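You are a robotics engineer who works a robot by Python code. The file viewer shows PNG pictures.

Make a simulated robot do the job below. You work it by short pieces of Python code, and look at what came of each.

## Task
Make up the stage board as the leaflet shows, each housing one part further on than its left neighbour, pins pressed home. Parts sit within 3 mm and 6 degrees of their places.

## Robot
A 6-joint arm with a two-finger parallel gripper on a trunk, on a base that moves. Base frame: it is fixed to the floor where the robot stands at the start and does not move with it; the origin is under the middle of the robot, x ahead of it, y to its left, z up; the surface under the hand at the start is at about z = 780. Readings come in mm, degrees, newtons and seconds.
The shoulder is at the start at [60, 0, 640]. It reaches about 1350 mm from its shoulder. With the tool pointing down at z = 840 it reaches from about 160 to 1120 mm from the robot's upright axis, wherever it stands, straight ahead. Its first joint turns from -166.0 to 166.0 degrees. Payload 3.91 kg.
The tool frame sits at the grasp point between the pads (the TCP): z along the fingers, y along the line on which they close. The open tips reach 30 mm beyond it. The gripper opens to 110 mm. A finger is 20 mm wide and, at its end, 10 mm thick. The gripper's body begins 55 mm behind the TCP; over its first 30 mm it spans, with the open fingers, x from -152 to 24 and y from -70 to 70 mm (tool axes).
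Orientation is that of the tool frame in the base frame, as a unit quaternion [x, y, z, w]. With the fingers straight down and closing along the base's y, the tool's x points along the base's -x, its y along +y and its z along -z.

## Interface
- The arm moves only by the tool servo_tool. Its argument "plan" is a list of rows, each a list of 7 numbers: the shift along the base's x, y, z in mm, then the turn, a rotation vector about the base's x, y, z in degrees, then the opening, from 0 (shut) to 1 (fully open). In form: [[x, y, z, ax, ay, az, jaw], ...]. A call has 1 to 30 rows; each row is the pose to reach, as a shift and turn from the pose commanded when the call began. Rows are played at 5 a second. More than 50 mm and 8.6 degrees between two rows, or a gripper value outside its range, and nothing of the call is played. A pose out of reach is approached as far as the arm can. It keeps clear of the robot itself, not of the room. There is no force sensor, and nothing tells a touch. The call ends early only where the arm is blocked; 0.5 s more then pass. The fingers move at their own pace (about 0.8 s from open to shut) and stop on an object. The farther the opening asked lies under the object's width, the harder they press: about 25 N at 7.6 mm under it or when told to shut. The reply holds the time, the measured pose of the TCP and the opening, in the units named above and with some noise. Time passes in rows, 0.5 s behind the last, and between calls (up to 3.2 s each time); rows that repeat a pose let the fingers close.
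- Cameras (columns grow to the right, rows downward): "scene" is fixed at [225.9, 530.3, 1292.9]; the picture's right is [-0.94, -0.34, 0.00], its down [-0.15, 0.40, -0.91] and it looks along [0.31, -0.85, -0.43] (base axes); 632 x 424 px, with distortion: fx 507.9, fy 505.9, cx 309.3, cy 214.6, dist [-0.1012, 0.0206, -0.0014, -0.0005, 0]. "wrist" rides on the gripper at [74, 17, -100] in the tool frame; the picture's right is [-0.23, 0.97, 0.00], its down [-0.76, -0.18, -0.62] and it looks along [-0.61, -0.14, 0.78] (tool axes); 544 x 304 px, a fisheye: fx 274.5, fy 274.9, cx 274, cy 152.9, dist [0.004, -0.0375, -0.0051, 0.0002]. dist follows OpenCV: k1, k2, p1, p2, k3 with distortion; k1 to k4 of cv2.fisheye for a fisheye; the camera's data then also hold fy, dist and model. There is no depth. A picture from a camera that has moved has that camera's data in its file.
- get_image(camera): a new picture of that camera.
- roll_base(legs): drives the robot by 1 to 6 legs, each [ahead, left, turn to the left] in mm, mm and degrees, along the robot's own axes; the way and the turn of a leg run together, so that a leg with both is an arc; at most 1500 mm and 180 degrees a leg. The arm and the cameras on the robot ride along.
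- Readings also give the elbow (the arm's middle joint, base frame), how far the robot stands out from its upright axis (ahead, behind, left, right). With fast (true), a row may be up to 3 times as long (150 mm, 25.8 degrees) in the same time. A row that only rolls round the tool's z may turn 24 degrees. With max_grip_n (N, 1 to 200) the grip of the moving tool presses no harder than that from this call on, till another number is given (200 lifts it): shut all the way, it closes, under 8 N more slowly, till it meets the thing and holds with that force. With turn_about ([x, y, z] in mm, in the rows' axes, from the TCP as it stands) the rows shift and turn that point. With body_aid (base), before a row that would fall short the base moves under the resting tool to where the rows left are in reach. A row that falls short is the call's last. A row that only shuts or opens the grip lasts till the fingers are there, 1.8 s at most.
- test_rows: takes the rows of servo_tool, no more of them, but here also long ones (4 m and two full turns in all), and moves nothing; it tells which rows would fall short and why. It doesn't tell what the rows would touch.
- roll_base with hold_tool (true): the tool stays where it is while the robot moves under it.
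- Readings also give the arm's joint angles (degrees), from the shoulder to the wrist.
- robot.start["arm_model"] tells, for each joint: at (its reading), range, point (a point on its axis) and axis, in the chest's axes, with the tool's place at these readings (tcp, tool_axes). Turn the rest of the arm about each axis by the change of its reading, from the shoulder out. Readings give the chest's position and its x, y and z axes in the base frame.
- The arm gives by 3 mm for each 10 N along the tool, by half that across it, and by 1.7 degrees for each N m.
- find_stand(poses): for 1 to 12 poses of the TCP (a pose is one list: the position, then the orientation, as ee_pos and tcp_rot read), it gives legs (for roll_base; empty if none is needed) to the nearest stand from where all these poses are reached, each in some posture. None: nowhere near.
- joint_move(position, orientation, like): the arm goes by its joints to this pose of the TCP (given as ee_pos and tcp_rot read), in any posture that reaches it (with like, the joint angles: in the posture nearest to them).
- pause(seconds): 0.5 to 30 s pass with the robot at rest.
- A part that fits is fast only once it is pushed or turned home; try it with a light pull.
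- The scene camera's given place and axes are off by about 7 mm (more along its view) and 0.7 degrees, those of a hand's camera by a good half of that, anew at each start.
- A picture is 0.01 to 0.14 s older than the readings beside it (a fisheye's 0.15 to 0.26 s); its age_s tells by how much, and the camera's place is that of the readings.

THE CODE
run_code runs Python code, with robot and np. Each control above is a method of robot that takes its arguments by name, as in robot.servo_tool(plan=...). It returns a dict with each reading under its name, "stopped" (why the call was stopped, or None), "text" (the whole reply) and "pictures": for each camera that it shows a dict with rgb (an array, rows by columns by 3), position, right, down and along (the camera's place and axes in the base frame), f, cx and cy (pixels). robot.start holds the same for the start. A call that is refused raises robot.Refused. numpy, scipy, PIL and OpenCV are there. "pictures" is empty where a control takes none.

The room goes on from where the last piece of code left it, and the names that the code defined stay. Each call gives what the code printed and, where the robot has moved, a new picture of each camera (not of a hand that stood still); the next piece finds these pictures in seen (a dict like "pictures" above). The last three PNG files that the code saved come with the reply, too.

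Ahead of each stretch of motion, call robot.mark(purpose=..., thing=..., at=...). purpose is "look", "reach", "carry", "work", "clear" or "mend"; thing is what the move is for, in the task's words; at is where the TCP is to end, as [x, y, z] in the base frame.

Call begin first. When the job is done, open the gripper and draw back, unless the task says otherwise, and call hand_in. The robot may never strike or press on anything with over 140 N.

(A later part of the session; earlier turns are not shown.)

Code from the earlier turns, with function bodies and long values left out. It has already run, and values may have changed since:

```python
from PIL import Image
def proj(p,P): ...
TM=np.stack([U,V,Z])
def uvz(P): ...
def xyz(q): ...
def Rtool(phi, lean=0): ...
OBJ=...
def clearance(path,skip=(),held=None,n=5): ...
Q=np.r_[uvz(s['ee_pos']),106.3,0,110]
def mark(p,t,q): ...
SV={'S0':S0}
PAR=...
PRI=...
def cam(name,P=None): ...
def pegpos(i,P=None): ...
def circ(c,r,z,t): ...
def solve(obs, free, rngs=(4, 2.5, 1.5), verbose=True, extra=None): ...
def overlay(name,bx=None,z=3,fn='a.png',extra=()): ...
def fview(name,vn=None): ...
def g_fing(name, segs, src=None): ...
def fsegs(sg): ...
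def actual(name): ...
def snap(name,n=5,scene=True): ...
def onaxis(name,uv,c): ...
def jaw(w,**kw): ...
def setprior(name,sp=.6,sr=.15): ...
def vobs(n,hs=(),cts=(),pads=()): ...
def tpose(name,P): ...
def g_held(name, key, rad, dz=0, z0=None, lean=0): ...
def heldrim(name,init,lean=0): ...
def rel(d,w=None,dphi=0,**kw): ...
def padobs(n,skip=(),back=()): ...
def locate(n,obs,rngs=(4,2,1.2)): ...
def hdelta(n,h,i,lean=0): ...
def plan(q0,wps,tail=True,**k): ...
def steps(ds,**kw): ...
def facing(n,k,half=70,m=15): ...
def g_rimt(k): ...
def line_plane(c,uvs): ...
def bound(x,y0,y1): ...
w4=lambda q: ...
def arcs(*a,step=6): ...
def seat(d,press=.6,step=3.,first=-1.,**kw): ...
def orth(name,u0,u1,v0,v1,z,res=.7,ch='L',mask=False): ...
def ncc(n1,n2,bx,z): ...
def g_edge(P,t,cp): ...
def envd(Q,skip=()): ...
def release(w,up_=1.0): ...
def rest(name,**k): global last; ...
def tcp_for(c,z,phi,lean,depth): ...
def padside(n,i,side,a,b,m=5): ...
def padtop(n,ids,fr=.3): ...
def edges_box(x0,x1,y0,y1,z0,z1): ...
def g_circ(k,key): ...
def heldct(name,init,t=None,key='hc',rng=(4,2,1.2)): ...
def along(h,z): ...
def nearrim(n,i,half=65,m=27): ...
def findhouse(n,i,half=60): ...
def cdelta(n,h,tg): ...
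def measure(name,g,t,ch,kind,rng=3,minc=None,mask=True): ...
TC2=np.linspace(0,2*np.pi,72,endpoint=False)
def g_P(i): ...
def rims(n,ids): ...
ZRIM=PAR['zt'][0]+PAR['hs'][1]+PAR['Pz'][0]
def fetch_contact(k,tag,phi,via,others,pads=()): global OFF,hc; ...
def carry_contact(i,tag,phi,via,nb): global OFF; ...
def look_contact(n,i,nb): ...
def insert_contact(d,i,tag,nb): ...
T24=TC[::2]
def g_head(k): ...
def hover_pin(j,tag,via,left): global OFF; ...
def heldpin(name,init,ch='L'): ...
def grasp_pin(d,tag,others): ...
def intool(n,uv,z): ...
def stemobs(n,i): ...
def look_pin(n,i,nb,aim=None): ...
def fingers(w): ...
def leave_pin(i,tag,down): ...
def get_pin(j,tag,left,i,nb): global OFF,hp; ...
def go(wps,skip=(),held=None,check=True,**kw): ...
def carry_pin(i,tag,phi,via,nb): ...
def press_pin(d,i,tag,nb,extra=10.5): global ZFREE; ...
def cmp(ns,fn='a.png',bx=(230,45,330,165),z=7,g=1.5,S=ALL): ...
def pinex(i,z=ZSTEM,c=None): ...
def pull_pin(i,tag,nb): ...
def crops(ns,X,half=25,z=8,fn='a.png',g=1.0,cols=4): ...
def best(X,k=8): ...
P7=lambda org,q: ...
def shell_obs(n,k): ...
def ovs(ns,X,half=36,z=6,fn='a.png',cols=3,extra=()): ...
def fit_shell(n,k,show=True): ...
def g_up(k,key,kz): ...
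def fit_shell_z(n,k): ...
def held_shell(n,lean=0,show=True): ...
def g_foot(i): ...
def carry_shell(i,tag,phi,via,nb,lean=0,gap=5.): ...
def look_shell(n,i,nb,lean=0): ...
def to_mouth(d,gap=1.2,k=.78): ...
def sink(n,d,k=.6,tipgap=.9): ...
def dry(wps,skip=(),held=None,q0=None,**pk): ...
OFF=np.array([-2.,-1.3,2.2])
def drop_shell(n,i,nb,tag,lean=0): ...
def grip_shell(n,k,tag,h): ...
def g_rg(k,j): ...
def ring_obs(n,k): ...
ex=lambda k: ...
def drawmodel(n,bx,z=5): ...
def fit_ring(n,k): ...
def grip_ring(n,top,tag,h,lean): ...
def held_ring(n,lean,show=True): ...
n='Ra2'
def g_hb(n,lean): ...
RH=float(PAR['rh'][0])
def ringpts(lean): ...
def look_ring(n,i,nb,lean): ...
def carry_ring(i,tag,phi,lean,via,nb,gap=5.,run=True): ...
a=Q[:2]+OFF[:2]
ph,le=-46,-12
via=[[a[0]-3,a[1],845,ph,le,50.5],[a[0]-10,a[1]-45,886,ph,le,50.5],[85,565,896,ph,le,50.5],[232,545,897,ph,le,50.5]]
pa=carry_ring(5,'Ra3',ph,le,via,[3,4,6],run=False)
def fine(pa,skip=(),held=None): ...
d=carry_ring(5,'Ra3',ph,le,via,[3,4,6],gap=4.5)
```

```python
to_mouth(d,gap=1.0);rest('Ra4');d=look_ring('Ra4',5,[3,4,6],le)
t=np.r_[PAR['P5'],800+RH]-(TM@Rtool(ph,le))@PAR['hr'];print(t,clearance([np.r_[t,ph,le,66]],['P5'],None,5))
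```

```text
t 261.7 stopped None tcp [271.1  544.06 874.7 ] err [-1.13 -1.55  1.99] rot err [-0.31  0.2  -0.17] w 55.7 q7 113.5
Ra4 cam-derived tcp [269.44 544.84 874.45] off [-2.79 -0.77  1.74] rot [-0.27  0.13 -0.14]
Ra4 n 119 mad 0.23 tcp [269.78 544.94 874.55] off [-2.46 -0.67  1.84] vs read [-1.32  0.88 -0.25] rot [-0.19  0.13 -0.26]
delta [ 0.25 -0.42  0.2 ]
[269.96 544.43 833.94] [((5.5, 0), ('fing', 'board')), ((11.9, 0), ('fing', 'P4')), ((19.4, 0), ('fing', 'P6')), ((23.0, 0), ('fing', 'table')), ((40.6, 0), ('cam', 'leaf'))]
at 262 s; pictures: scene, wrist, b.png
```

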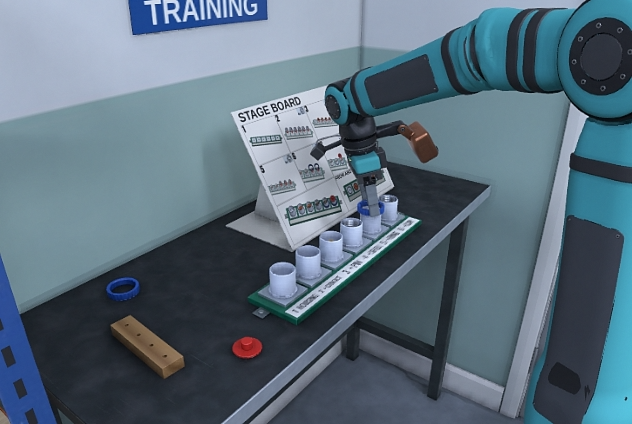

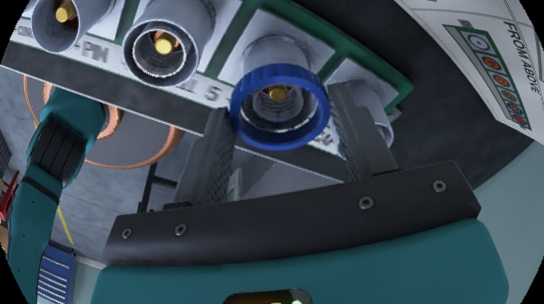

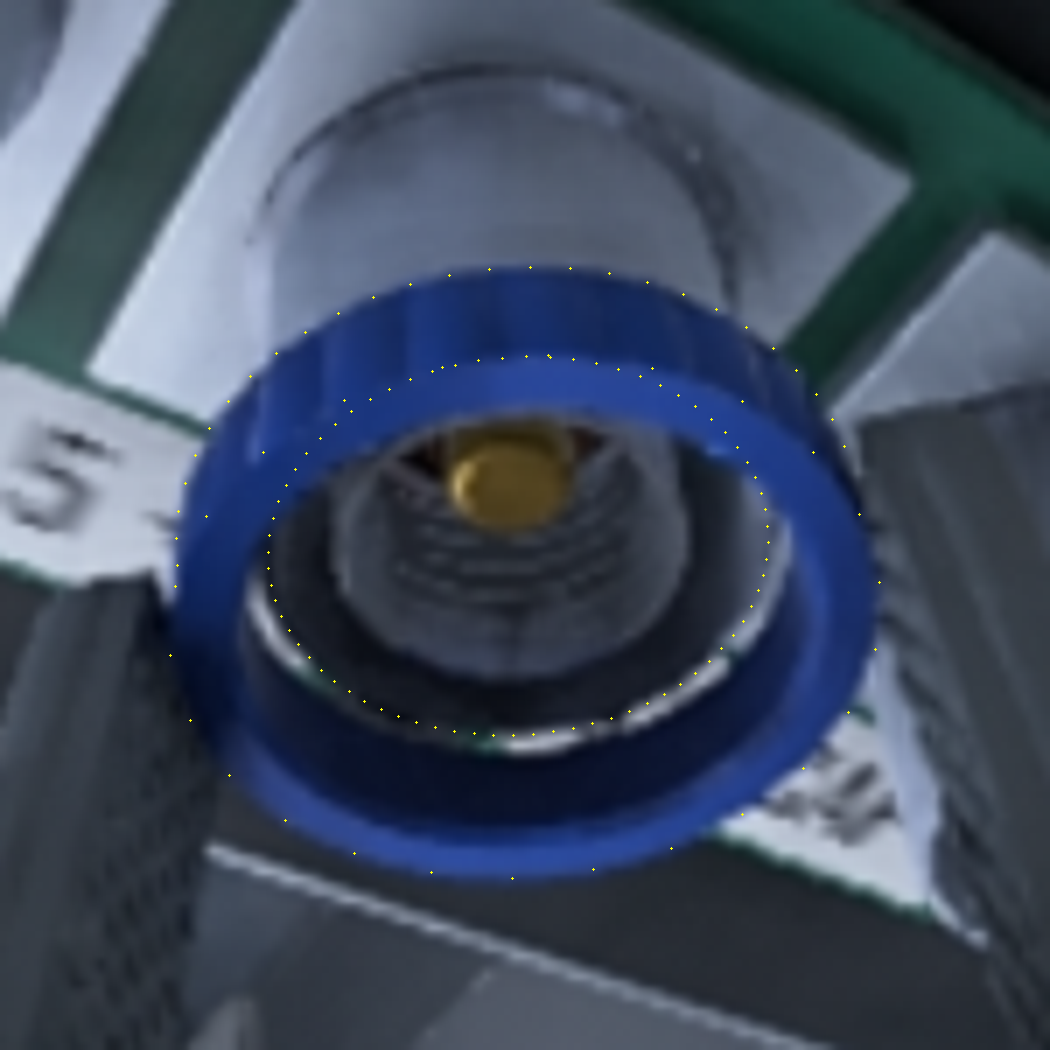

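```python
def slide_ring(d,k=.4,zb=799.9):
    z=d[2]-(ZRIM-zb);steps([[k*d[0],k*d[1],x] for x in[-.8,-2.2,-4.5,-9,-15,z*.55,z*.72,z*.86,z*.95,z]])
slide_ring(d);rest('Ra5');d=look_ring('Ra5',5,[3,4,6],le);print('ring bottom z',ZRIM-d[2])
```

```text
t 264.4 stopped None tcp [270.1  543.56 835.3 ] err [-2.23 -1.89  3.31] rot err [-0.35  0.05 -0.16] w 55.7 q7 114.4
Ra5 cam-derived tcp [269.89 543.14 835.32] off [-2.45 -2.31  3.33] rot [-0.2   0.06 -0.2 ]
Ra5 n 113 mad 0.13 tcp [269.43 543.6  835.42] off [-2.9  -1.84  3.43] vs read [-0.6   0.17  0.22] rot [-0.22  0.09 -0.21]
delta [ 0.58  0.93 39.32]
ring bottom z 801.4950027674229
at 265 s; pictures: scene, wrist, b.png
```

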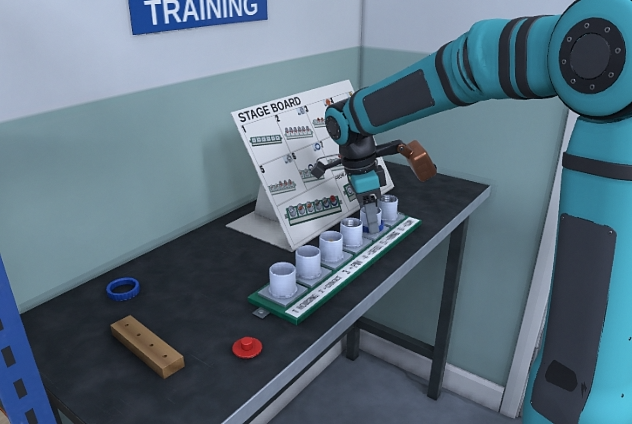

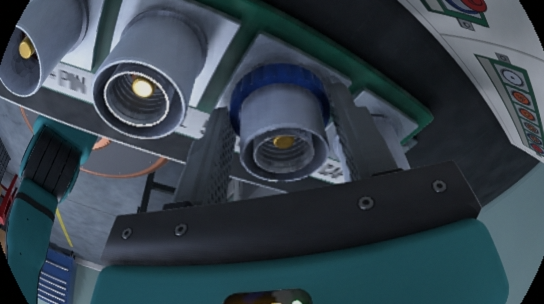

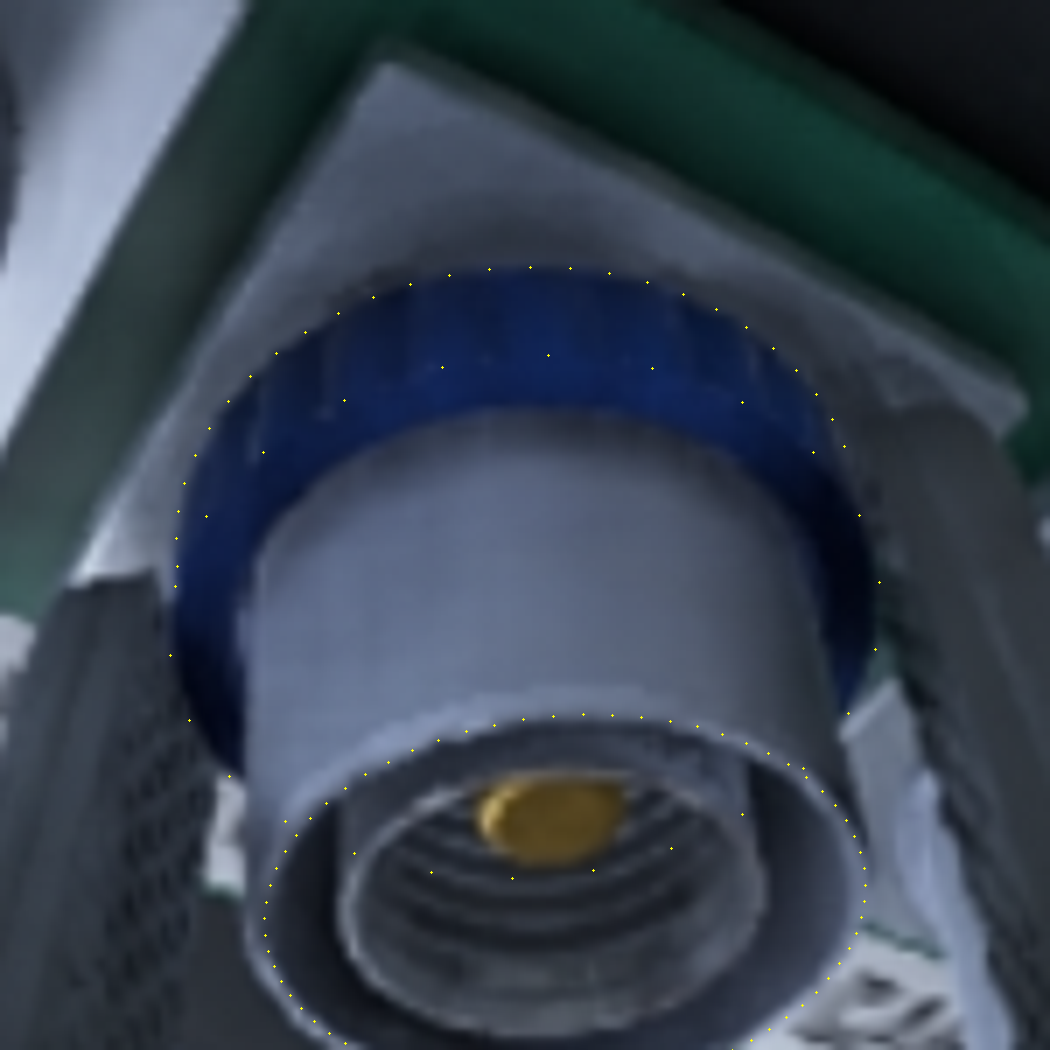

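```python
mark('clear','ring',[*(Q[:2]+OFF[:2]),890]);jaw(65);snap('Ra6')
def check_ring(n,i,nb,box=(205,35,355,195)):
    locate(n,padtop(n,sorted(nb+[i]),.22)+rims(n,nb));k='P%d'%i
    solve([(n,g_P(i),TC2,'L','ridge',None)],[k],rngs=(4,2,1.2),verbose=False);print(k,'off peg',PAR[k]-pegpos(i))
    PAR['X']=PAR[k].copy();PAR['Xz']=np.array([800.5]);g=lambda P,t,cp:circ(P['X'],28.3,P['Xz'][0],t);g2=lambda P,t,cp:circ(P['X'],22.8,P['Xz'][0]+RH,t)
    PRI['X']=(PAR[k].copy(),np.array([.8,.8]))
    solve([(n,g,facing(n,k,75,30),'B','out',None),(n,g2,facing(n,k,75,30),'B','in',None)],['X','Xz'],rngs=(4,2.5,1.5));del PRI['X'];print('ring off housing',PAR['X']-PAR[k])
    overlay(n,box,6,'b.png',[circ(PAR[k],20.8,ZRIM,TC2)[0]])
check_ring('Ra6',5,[3,4,6]);cmp(['Ra5','Ra6'],'a.png',(205,35,355,195),5,1.4)
```

```text
t 265.5 stopped None tcp [269.81 543.47 833.4 ] err [-2.52 -1.97  1.41] rot err [-0.35  0.05 -0.16] w 65.2 q7 114.4
Ra6 cam-derived tcp [268.6  542.71 834.22] off [-3.74 -2.73  2.23] rot [-0.27  0.16 -0.19]
Ra6 n 111 mad 0.11 tcp [269.17 544.14 834.87] off [-3.17 -1.31  2.88] vs read [-0.65  0.66  1.47] rot [-0.31  0.14 -0.2 ]
P5 off peg [-0.08 -0.89]
n 42 mad px 0.7836255243681118
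  X [274.18 537.7 ] +- [0.27 0.37]
  Xz [798.26] +- [0.63]
ring off housing [ 0.55 -1.97]
at 266 s; pictures: scene, wrist, b.png, a.png
```

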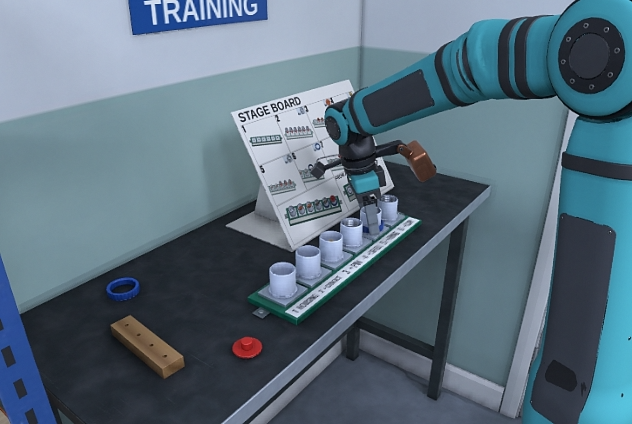

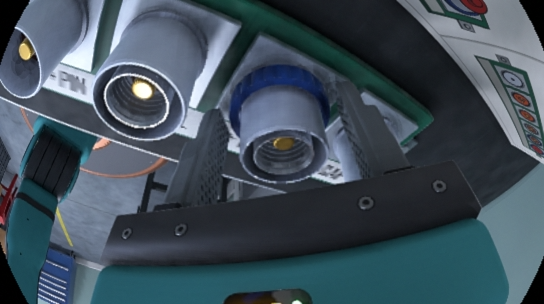

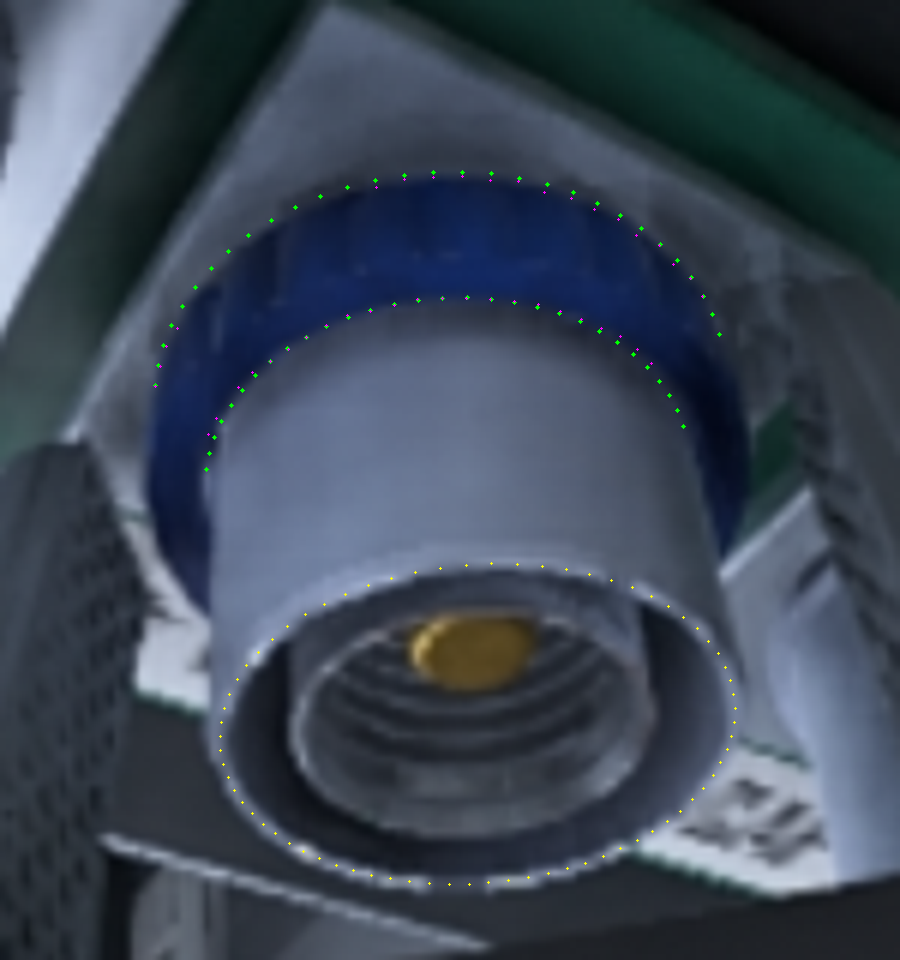

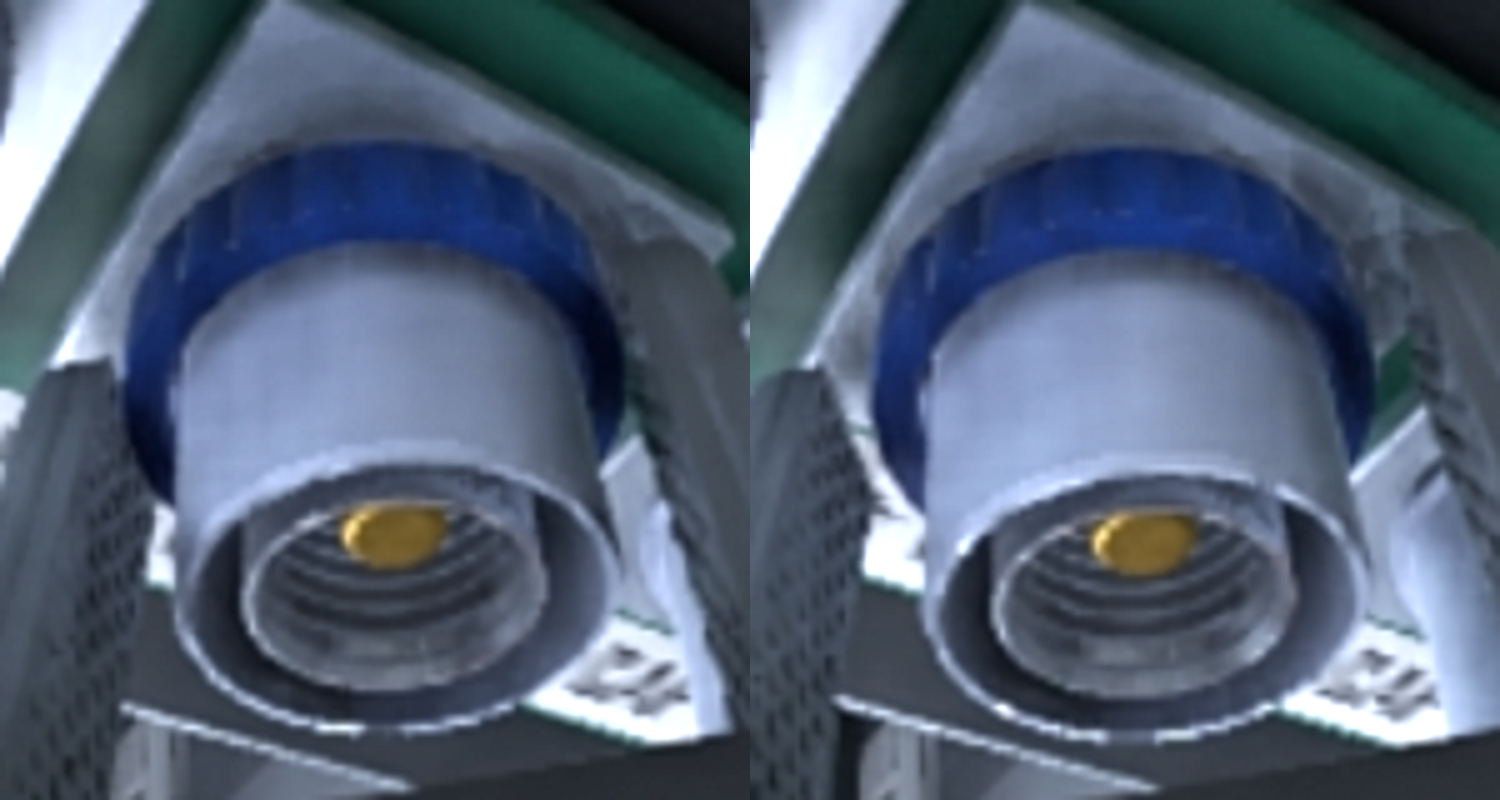

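```python
solve.obs=[]
def foot_im(n,i,half=(45,28),z=10,marks=True,cen=None):
    k='P%d'%i;P=PAR[k] if cen is None else cen;a=facing(n,k,0,1)[0];X=np.r_[P+22*np.array([np.cos(a),np.sin(a)]),802]
    c=proj(cam(n),xyz(X)[None])[0];x,y=int(c[0]),int(c[1]);t=a+np.radians([-60,-30,0,30,60])
    ex=[circ(P,24.5,zz,t)[0] for zz in(796.6,800.6)]+[circ(P,21.65,800.6,t+.1)[0]] if marks else []
    im=overlay(n,(x-half[0],y-half[1],x+half[0],y+half[1]),z,None,ex);return im
Image.fromarray(np.vstack([np.hstack([foot_im('Ra4',5,z=8,cen=np.array([274.14,539.88])),foot_im('Qb6',5,z=8,cen=np.array([274.14,539.88]))]),np.hstack([foot_im('Qa6',6,z=8),foot_im('Pd7',6,z=8)])])).save('a.png')
p=SV['Ra6'];Image.fromarray(p['rgb']).crop((255,190,415,310)).resize((1440,1080),Image.BICUBIC).save('b.png')
```

```text
at 266 s; pictures: a.png, b.png
```

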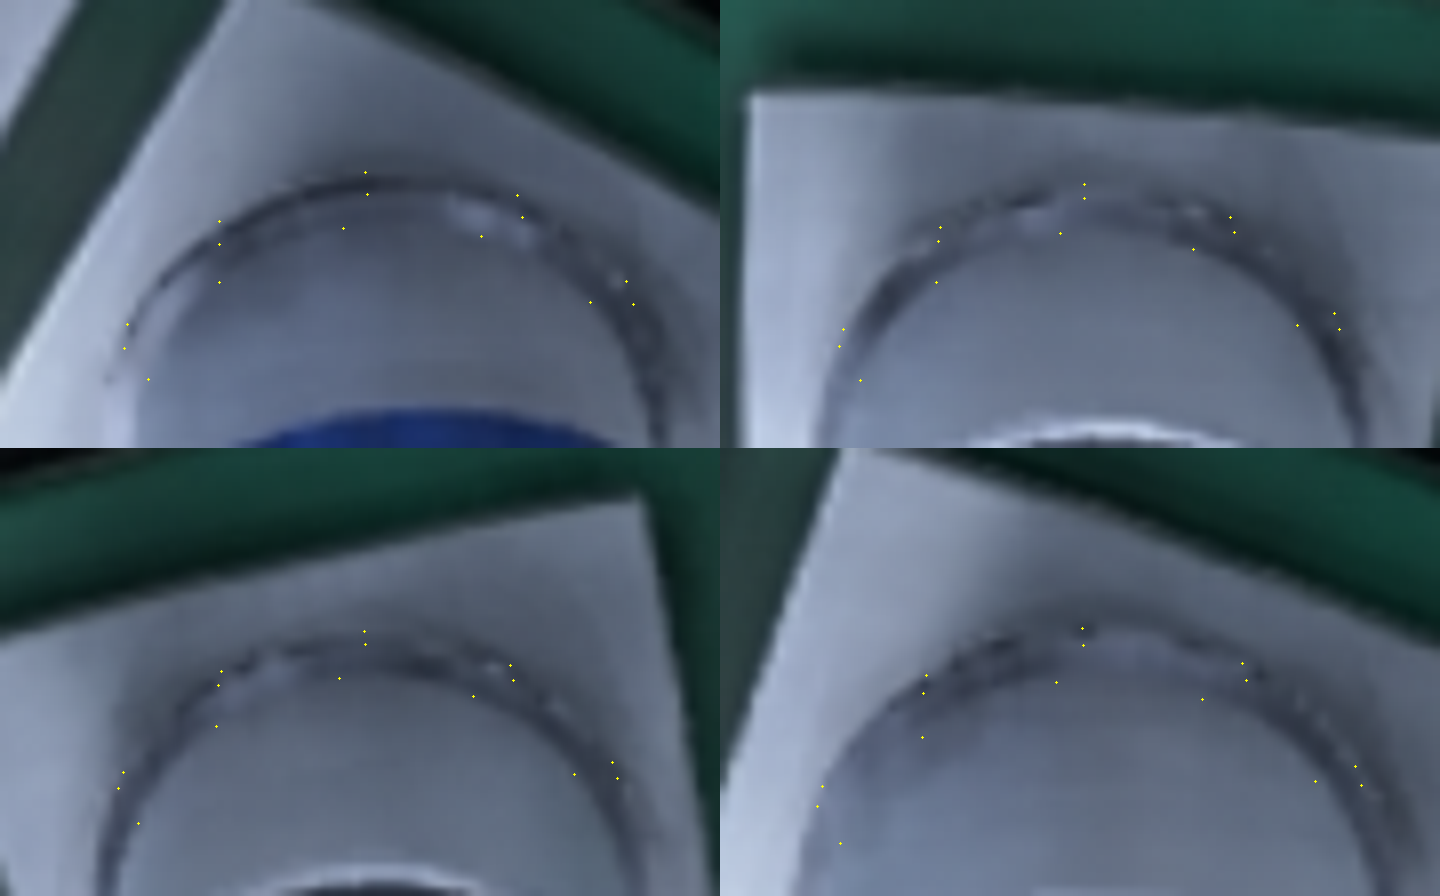

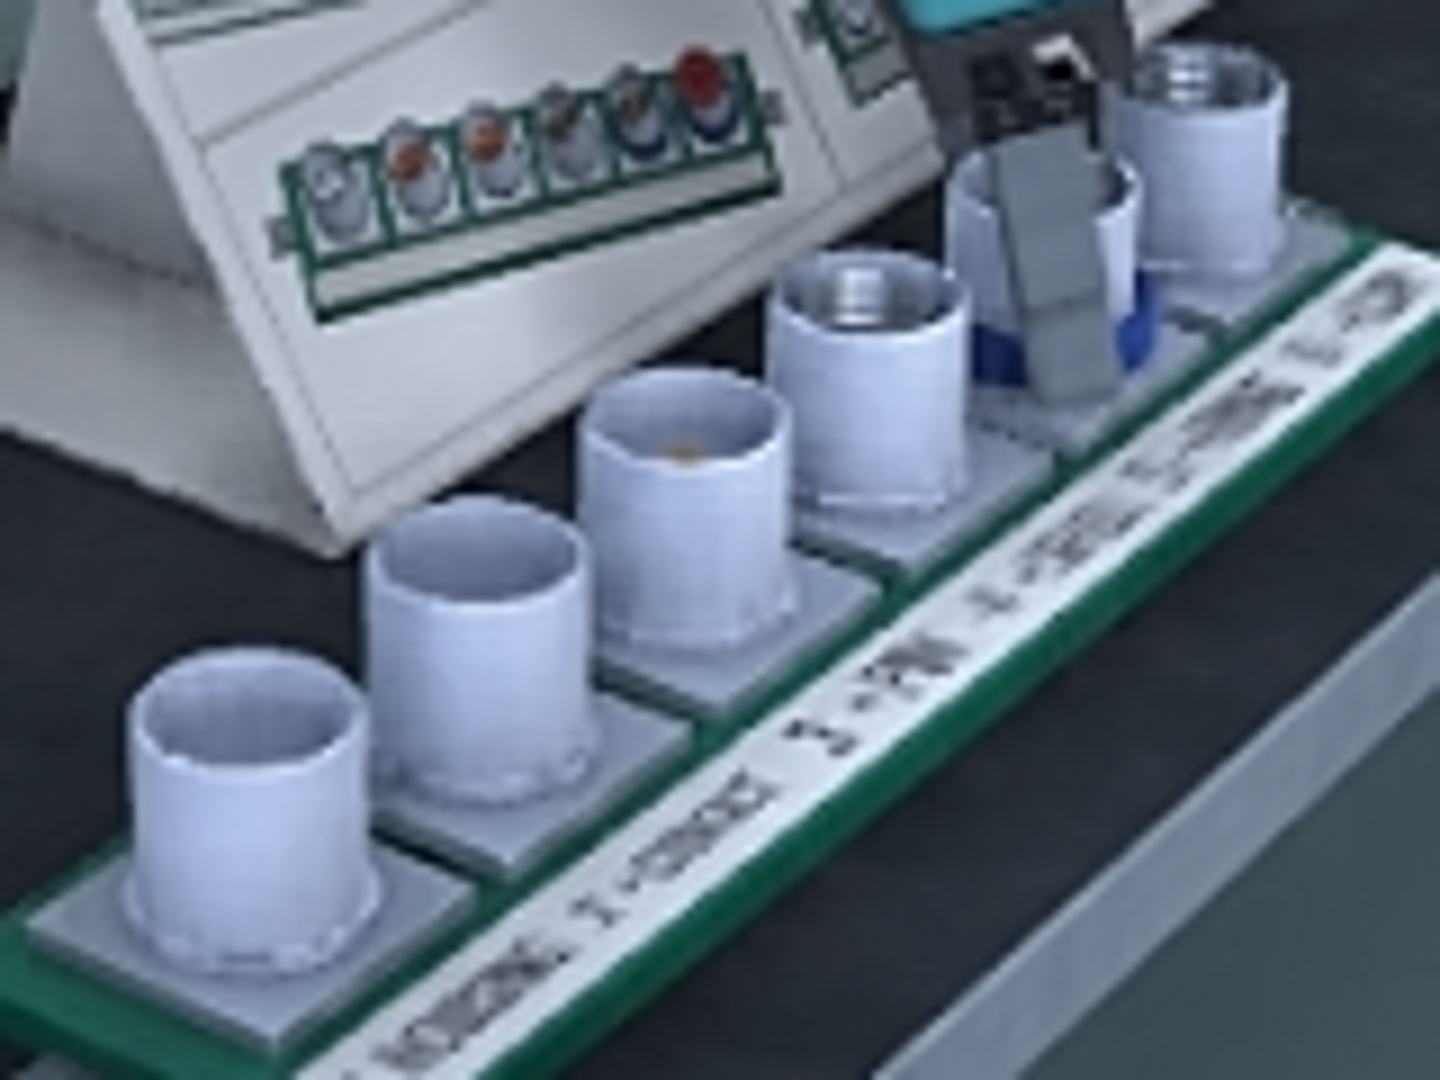

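```python
OBJ['P5']=(*PAR['P5'],22,841);OBJ['ring5']=(*PAR['P5'],29.5,812)
a=Q[:2]+OFF[:2];ph2=-2;c=PAR['r2'];zt_=790+24.
wp=[[*a,862,-46,-12,65],[*a,900,-46,-12,65],[90,560,900,-46,-5,68],[-70,650,888,-24,0,70],[c[0]+2,c[1]-10,868,ph2,0,70],[c[0],c[1]-1,zt_+38,ph2,0,70],[c[0],c[1]-1,zt_+20,ph2,0,70]]
pa=dry(wp,skip=['r2'],vend=6,tail=False,blend=20);fine(pa,['r2']);print(pa[:6])
```

```text
19 rows; clear [((4.4, 0), ('fing', 'ring5')), ((9.8, 0), ('fing', 'P5')), ((14.7, 18), ('body', 'bwall')), ((14.9, 0), ('fing', 'P4'))]
every row is in reach
[((4.4, 0), ('fing', 'ring5')), ((9.8, 3), ('fing', 'P5')), ((14.7, 79), ('body', 'bwall')), ((14.9, 0), ('fing', 'P4')), ((17.7, 0), ('fing', 'board')), ((19.0, 0), ('fing', 'P6')), ((23.1, 36), ('fing', 'P1'))]
[[272.33 545.44 843.93 -46.   -12.    65.  ]
 [272.32 545.44 871.78 -46.   -12.    65.  ]
 [251.44 547.28 897.73 -46.   -11.19  65.35]
 [209.73 550.95 897.8  -46.    -9.57  66.04]
 [168.01 554.62 897.8  -46.    -7.95  66.74]
 [126.3  558.28 897.8  -46.    -6.33  67.43]]
at 266 s; pictures: scene, wrist
```

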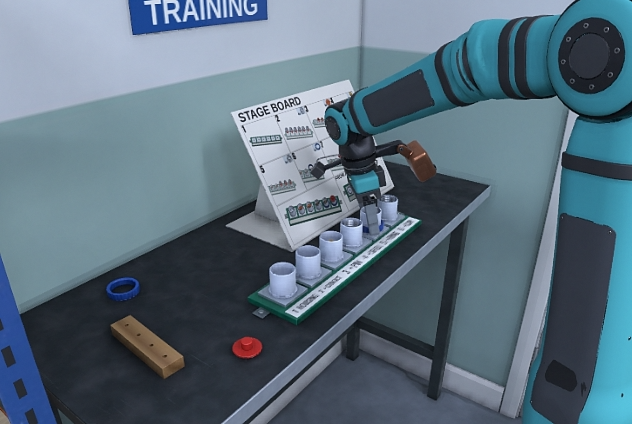

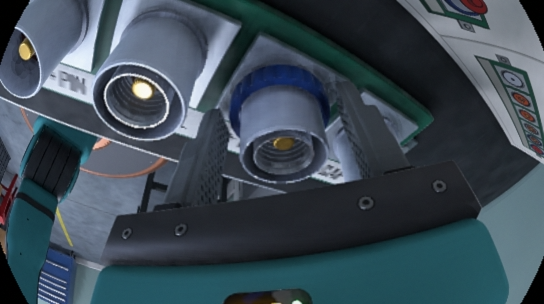

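```python
mark('reach','ring',[*c,zt_])
wp[1][2]=903;wp[2][2]=902
go(wp,skip=['r2','ring5'],vend=6,tail=False,blend=20,acc=10,check=8);rest('Rb1');fit_ring('Rb1','r2')
p=SV['Rb1'];Image.fromarray(p['rgb']).crop((315,185,425,265)).resize((1320,960),Image.BICUBIC).save('b.png')
```

```text
20 rows; clear [((9.8, 1), ('fing', 'P5')), ((13.8, 0), ('fing', 'board')), ((14.3, 0), ('fing', 'P4'))]
t 270.1 stopped None tcp [-172.52  782.01  835.4 ] err [-2.71 -1.79  3.6 ] rot err [-0.3  -0.2  -0.25] w 69.2 q7 104.5
Rb1 cam-derived tcp [-172.63  781.97  834.33] off [-2.81 -1.83  2.53] rot [-0.25 -0.25 -0.24]
n 88 mad px 0.5197949646058142
  r2 [-170.49  783.48] +- [0.06 0.07]
n 85 mad px 0.4225053104475692
  X [-170.66  783.54] +- [0.14 0.07]
  Xz [0.38] +- [0.27]
at 271 s; pictures: scene, wrist, a.png, b.png
```

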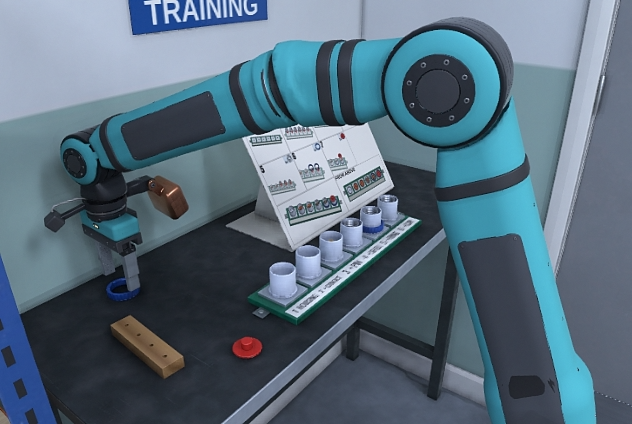

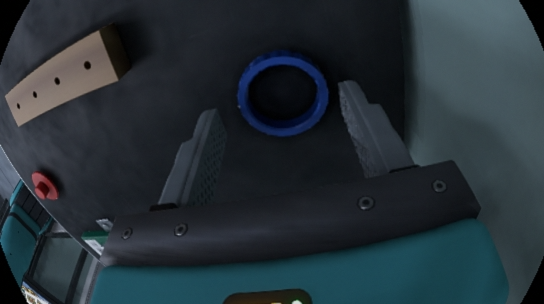

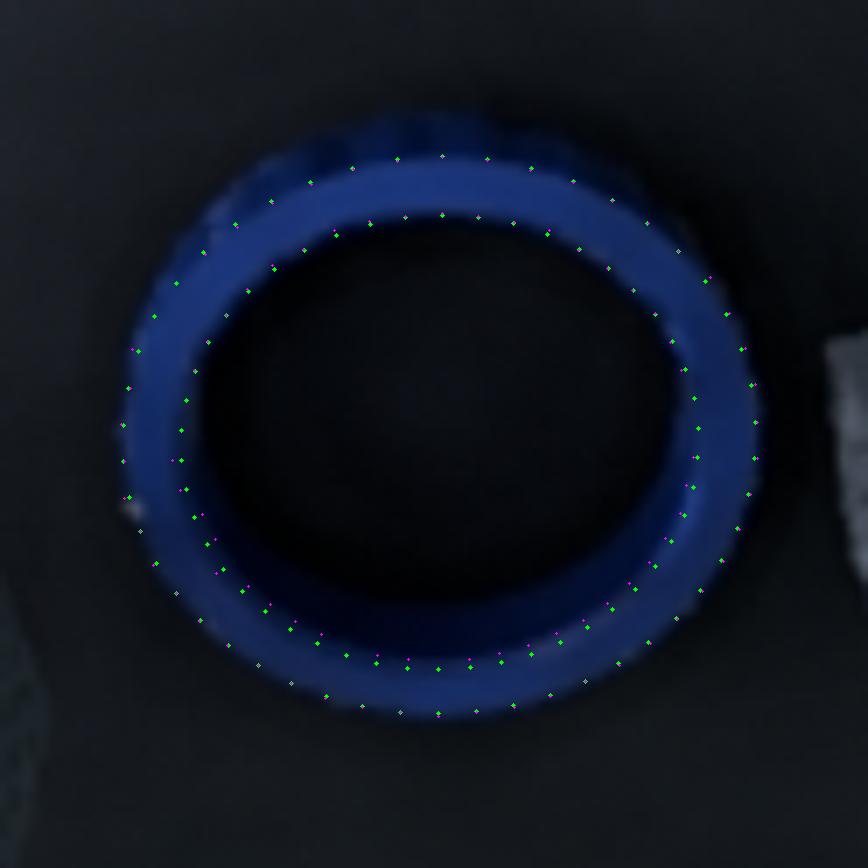

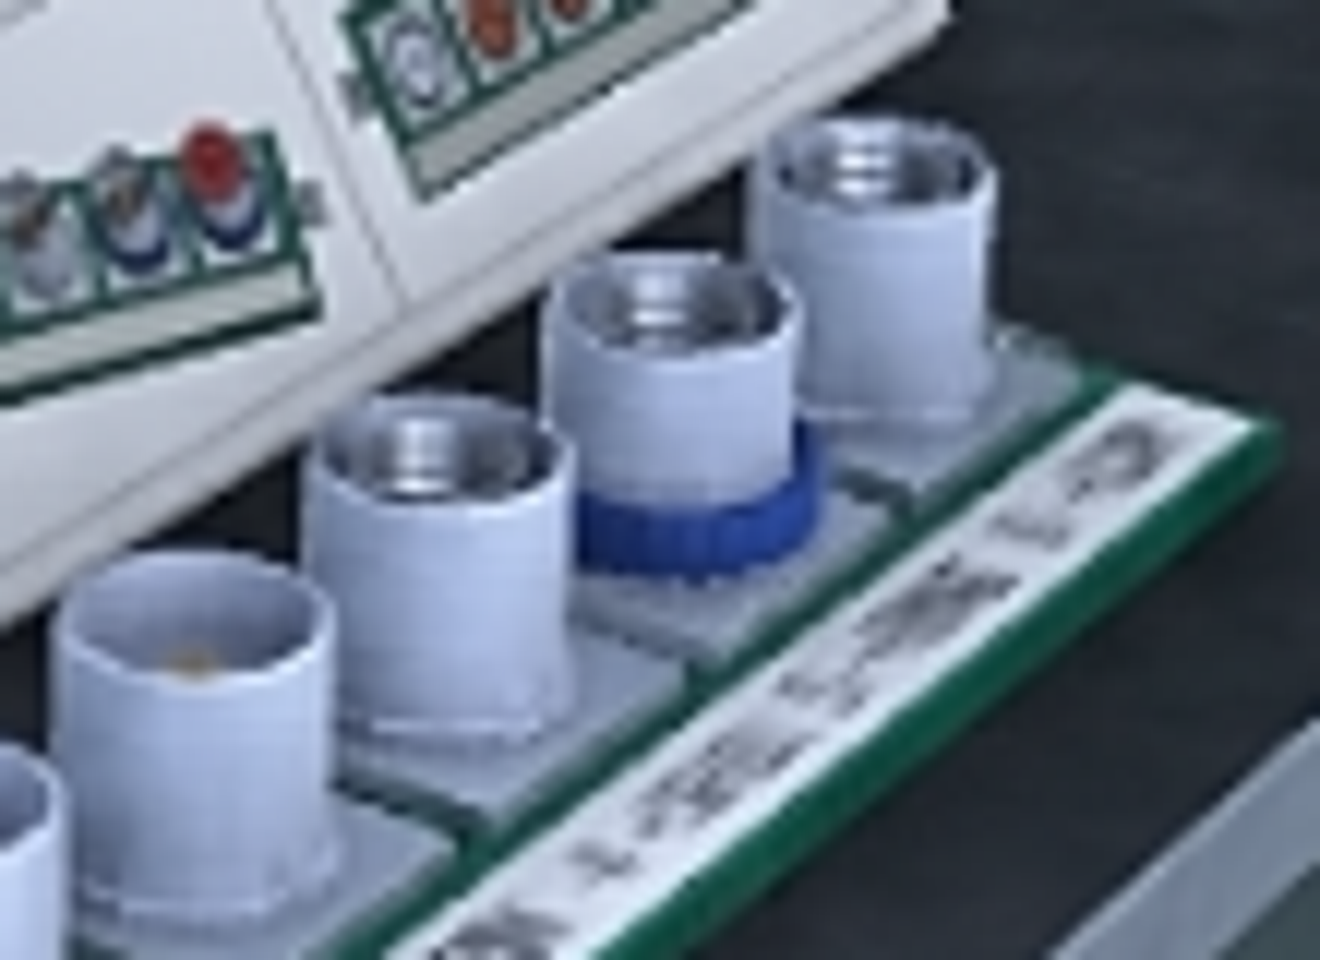

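```python
grip_ring('Rb1',[-170.6,783.5,789.8],'Rb2',[0,-.2,23.2],0)
n='Rb2';solve([(n,g_hb(n,0),arcs((140,215),step=4),'B','out',None,False)],['rh'],rngs=(4,2.5))
```

```text
d [  1.94   1.83 -21.81]
t 272.0 stopped None tcp [-170.96  783.82  813.6 ] err [-2.7  -1.44  3.61] rot err [-0.3  -0.2  -0.25] w 69.2 q7 104.3
t 273.0 stopped None tcp [-171.34  782.25  813.  ] err [-3.08 -3.01  3.01] rot err [-0.02  0.16 -0.09] w 56.2 q7 104.2
Rb2 cam-derived tcp [-170.76  783.71  813.3 ] off [-2.5  -1.56  3.31] rot [-0.02  0.01 -0.22]
expected in tool [-0.17 -0.19 23.5 ]
n 64 mad px 0.3730150886795096
  hr [-0.69 -0.27 22.47] +- [0.13 0.08 0.23]
n 19 mad px 0.21932134394213018
  rh [11.44] +- [0.22]
at 273 s; pictures: scene, wrist, a.png
```

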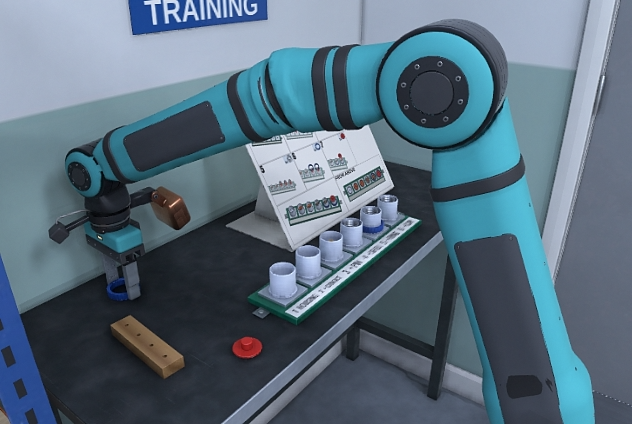

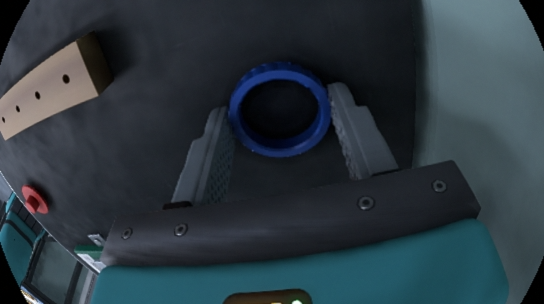

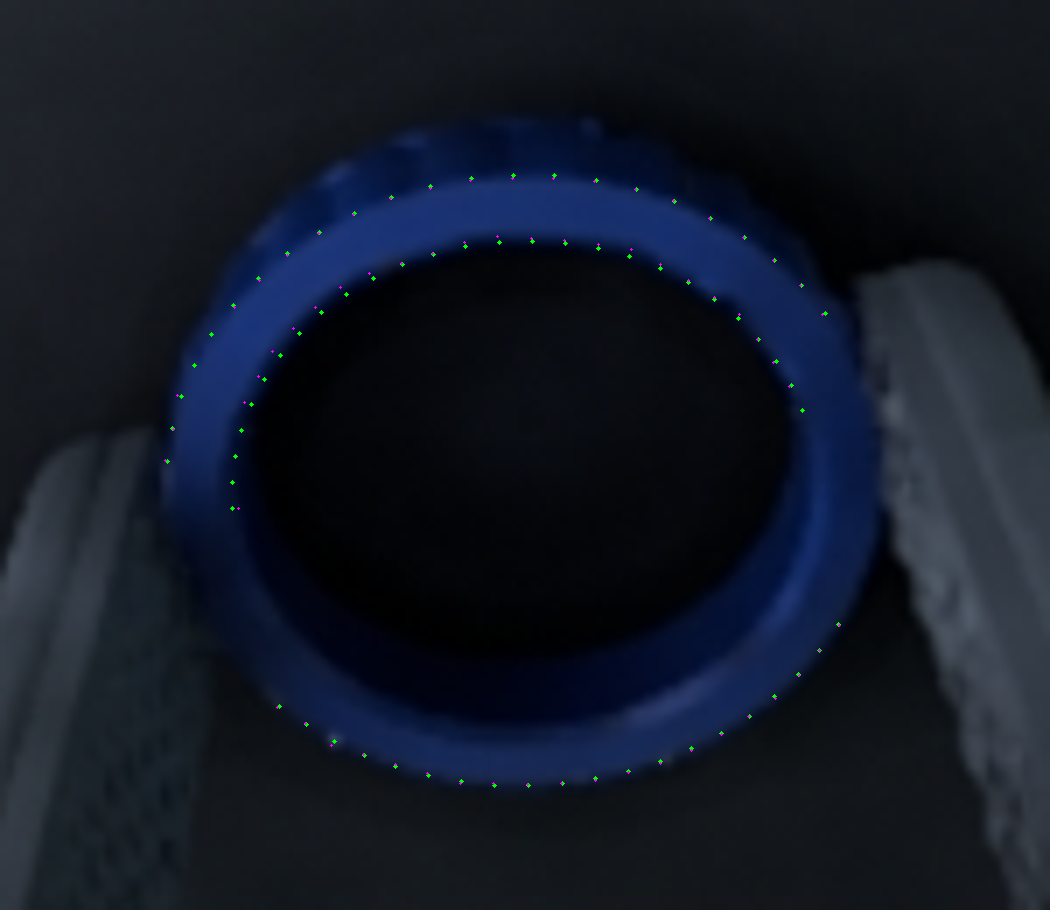

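```python
del OBJ['r2'];a=Q[:2]+OFF[:2];ph,le=-44,0
via=[[a[0]+1,a[1]-5,842,-2,0,50.5],[a[0]+60,a[1]-85,884,-14,0,50.5],[50,570,897,-40,0,50.5],[305,543,897,ph,0,50.5]]
pa=carry_ring(6,'Rb3',ph,le,via,[4,5],run=False);fine(pa,held=ringpts(0))
d=carry_ring(6,'Rb3',ph,le,via,[4,5],gap=4.5)
```

```text
20 rows; clear [((4.9, 19), ('held', 'P6')), ((9.1, 19), ('fing', 'P6')), ((9.9, 0), ('held', 'table')), ((13.7, 0), ('fing', 'table'))]
every row is in reach
[((4.9, 79), ('held', 'P6')), ((9.1, 79), ('fing', 'P6')), ((9.9, 0), ('held', 'table')), ((13.7, 0), ('fing', 'table')), ((15.2, 0), ('body', 'bwall')), ((19.2, 69), ('held', 'P5')), ((20.7, 33), ('held', 'P2'))]
20 rows; clear [((4.4, 19), ('held', 'P6')), ((8.6, 19), ('fing', 'P6')), ((9.9, 0), ('held', 'table'))]
t 277.5 stopped None tcp [344.67 539.   879.5 ] err [-3.49 -2.83  2.62] rot err [-0.45 -0.14  0.1 ] w 56.2 q7 97.3
Rb3 cam-derived tcp [344.54 540.8  879.64] off [-3.62 -1.03  2.76] rot [-0.36 -0.18 -0.  ]
Rb3 n 91 mad 0.10 tcp [344.58 539.95 880.22] off [-3.58 -1.88  3.34] vs read [-0.34  1.08  1.22] rot [-0.46 -0.2  -0.06]
delta [ 1.5   0.76 -5.65]
at 278 s; pictures: scene, wrist, b.png
```

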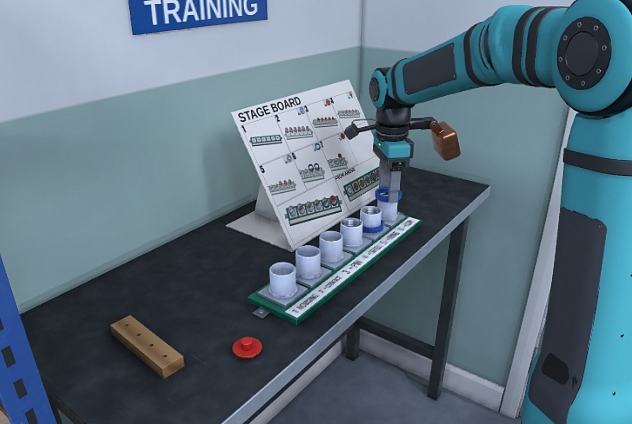

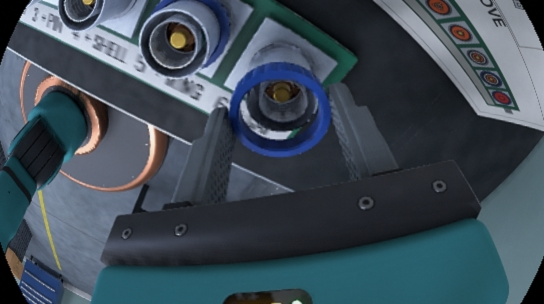

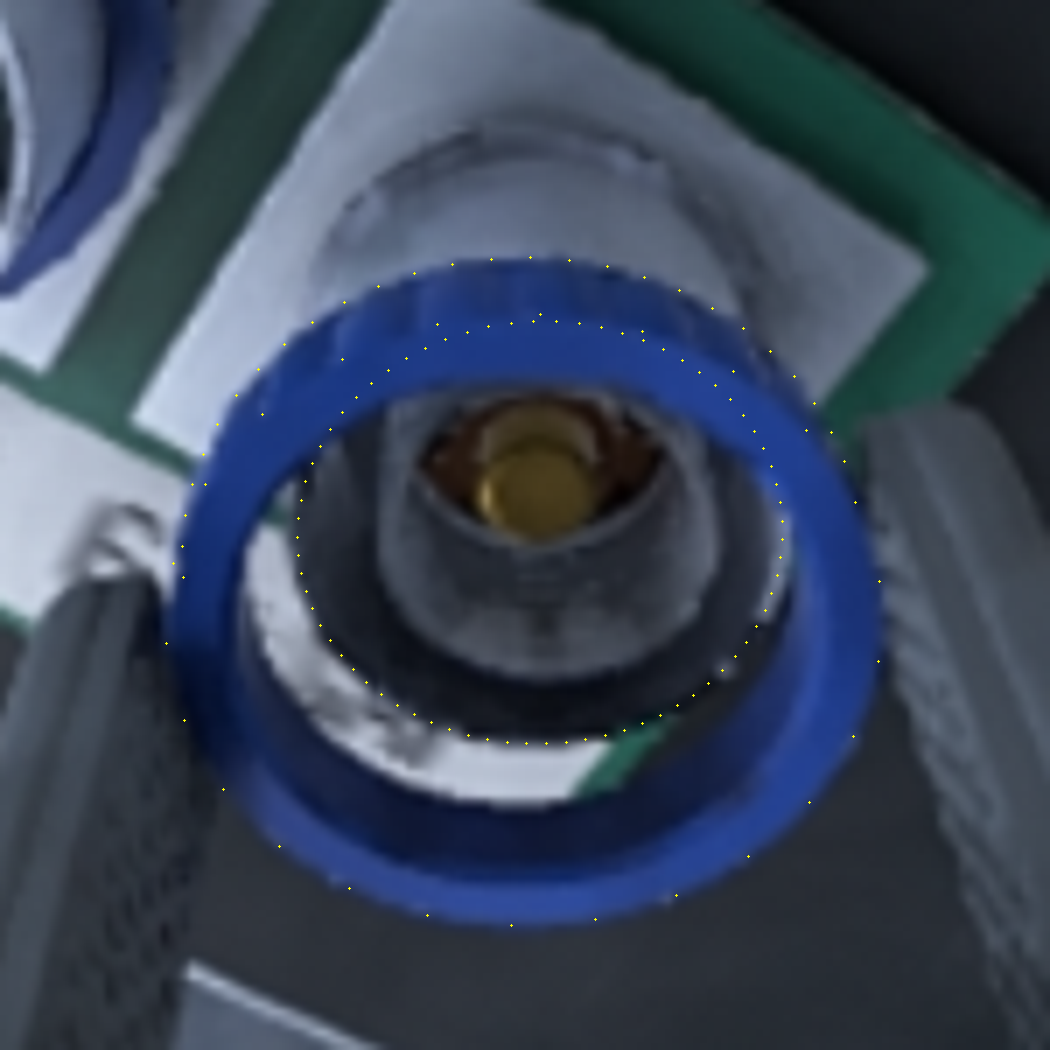

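```python
to_mouth(d,gap=1.6);rest('Rb4');d=look_ring('Rb4',6,[4,5],0)
```

```text
t 278.9 stopped None tcp [346.39 540.96 874.3 ] err [-2.94 -1.46  1.47] rot err [-0.45 -0.14  0.1 ] w 56.2 q7 97.2
Rb4 cam-derived tcp [347.08 541.93 875.4 ] off [-2.25 -0.49  2.57] rot [-0.31 -0.19 -0.  ]
Rb4 n 92 mad 0.14 tcp [345.97 540.96 876.05] off [-3.36 -1.47  3.22] vs read [-0.39 -0.1   1.75] rot [-0.49 -0.18 -0.1 ]
delta [ 0.12 -0.23 -1.48]
at 279 s; pictures: scene, wrist, b.png
```

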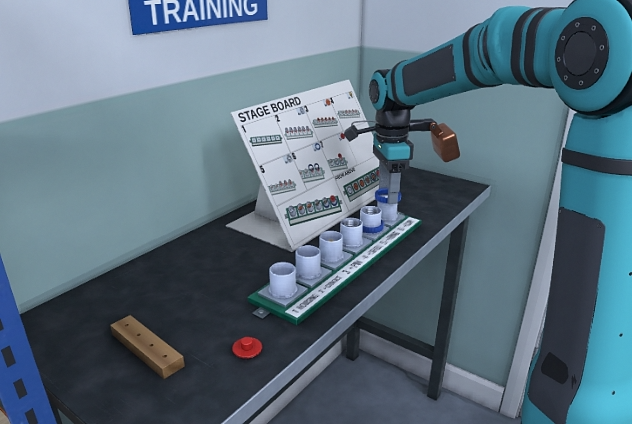

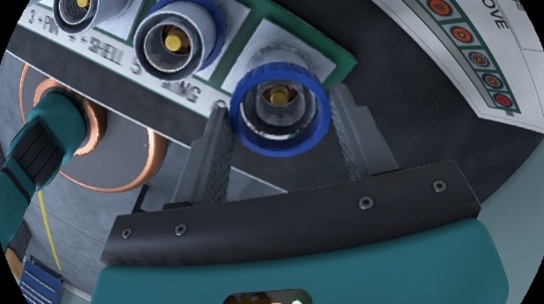

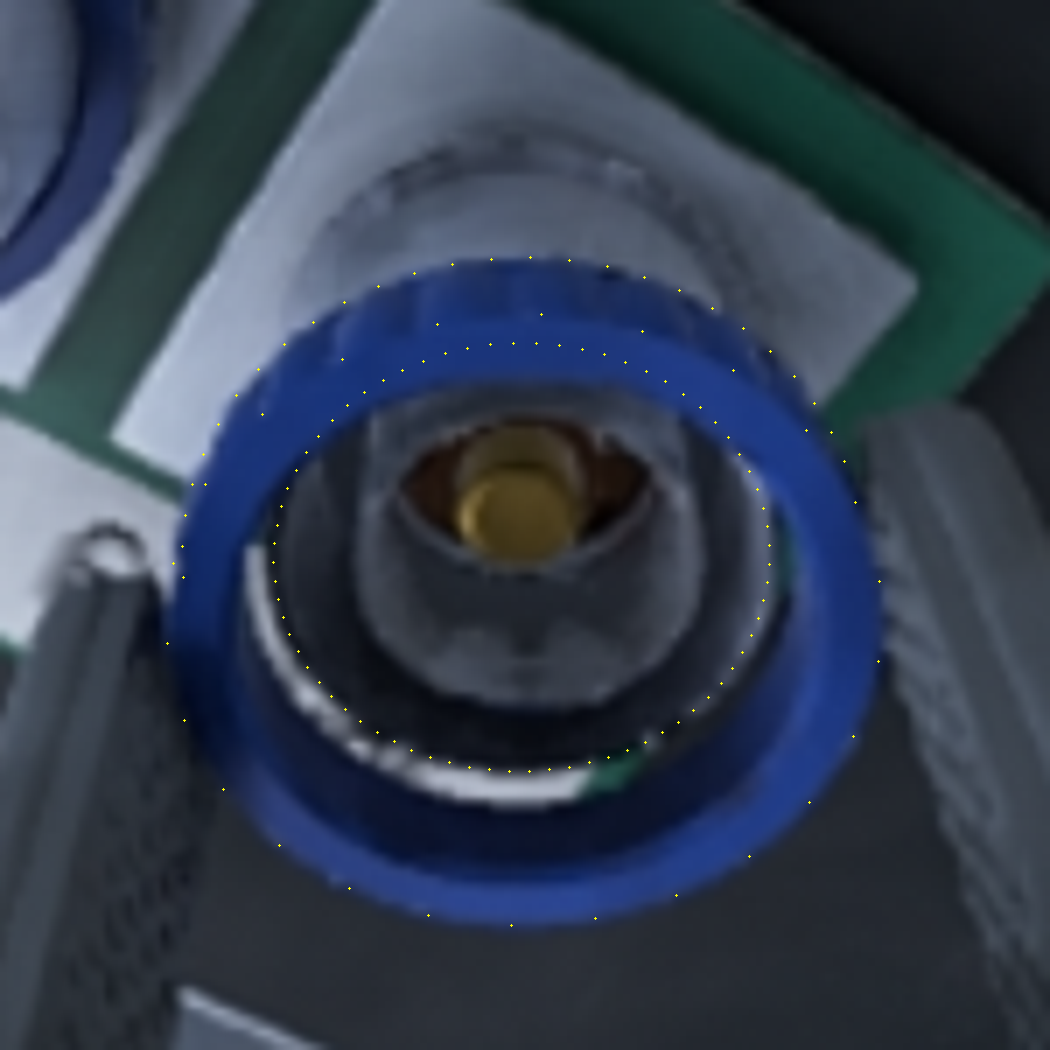

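```python
t=np.r_[PAR['P6'],800+RH]-(TM@Rtool(ph,le))@PAR['hr'];print(clearance([np.r_[t,ph,le,66]],['P6'],None,4))
z=d[2]-(ZRIM-800.);steps([[0,0,x] for x in[-1.2,-3,-5.5,-10,-16,z*.56,z*.73,z*.87,z*.96,z]]);rest('Rb5');d=look_ring('Rb5',6,[4,5],0);print('ring bottom z',ZRIM-d[2])
```

```text
[((6.8, 0), ('fing', 'board')), ((12.8, 0), ('fing', 'ring5')), ((19.6, 0), ('fing', 'P5')), ((24.3, 0), ('fing', 'table'))]
t 281.6 stopped None tcp [346.61 540.92 833.4 ] err [-2.72 -1.5   2.86] rot err [-0.45 -0.14  0.1 ] w 56.2 q7 97.3
Rb5 cam-derived tcp [346.14 541.74 833.68] off [-3.19 -0.69  3.14] rot [-0.41 -0.15  0.05]
Rb5 n 85 mad 0.12 tcp [346.34 541.09 835.09] off [-2.99 -1.34  4.55] vs read [-0.27  0.17  1.69] rot [-0.5  -0.27 -0.07]
delta [-0.28 -0.36 39.48]
ring bottom z 801.3342278612167
at 282 s; pictures: scene, wrist, b.png
```

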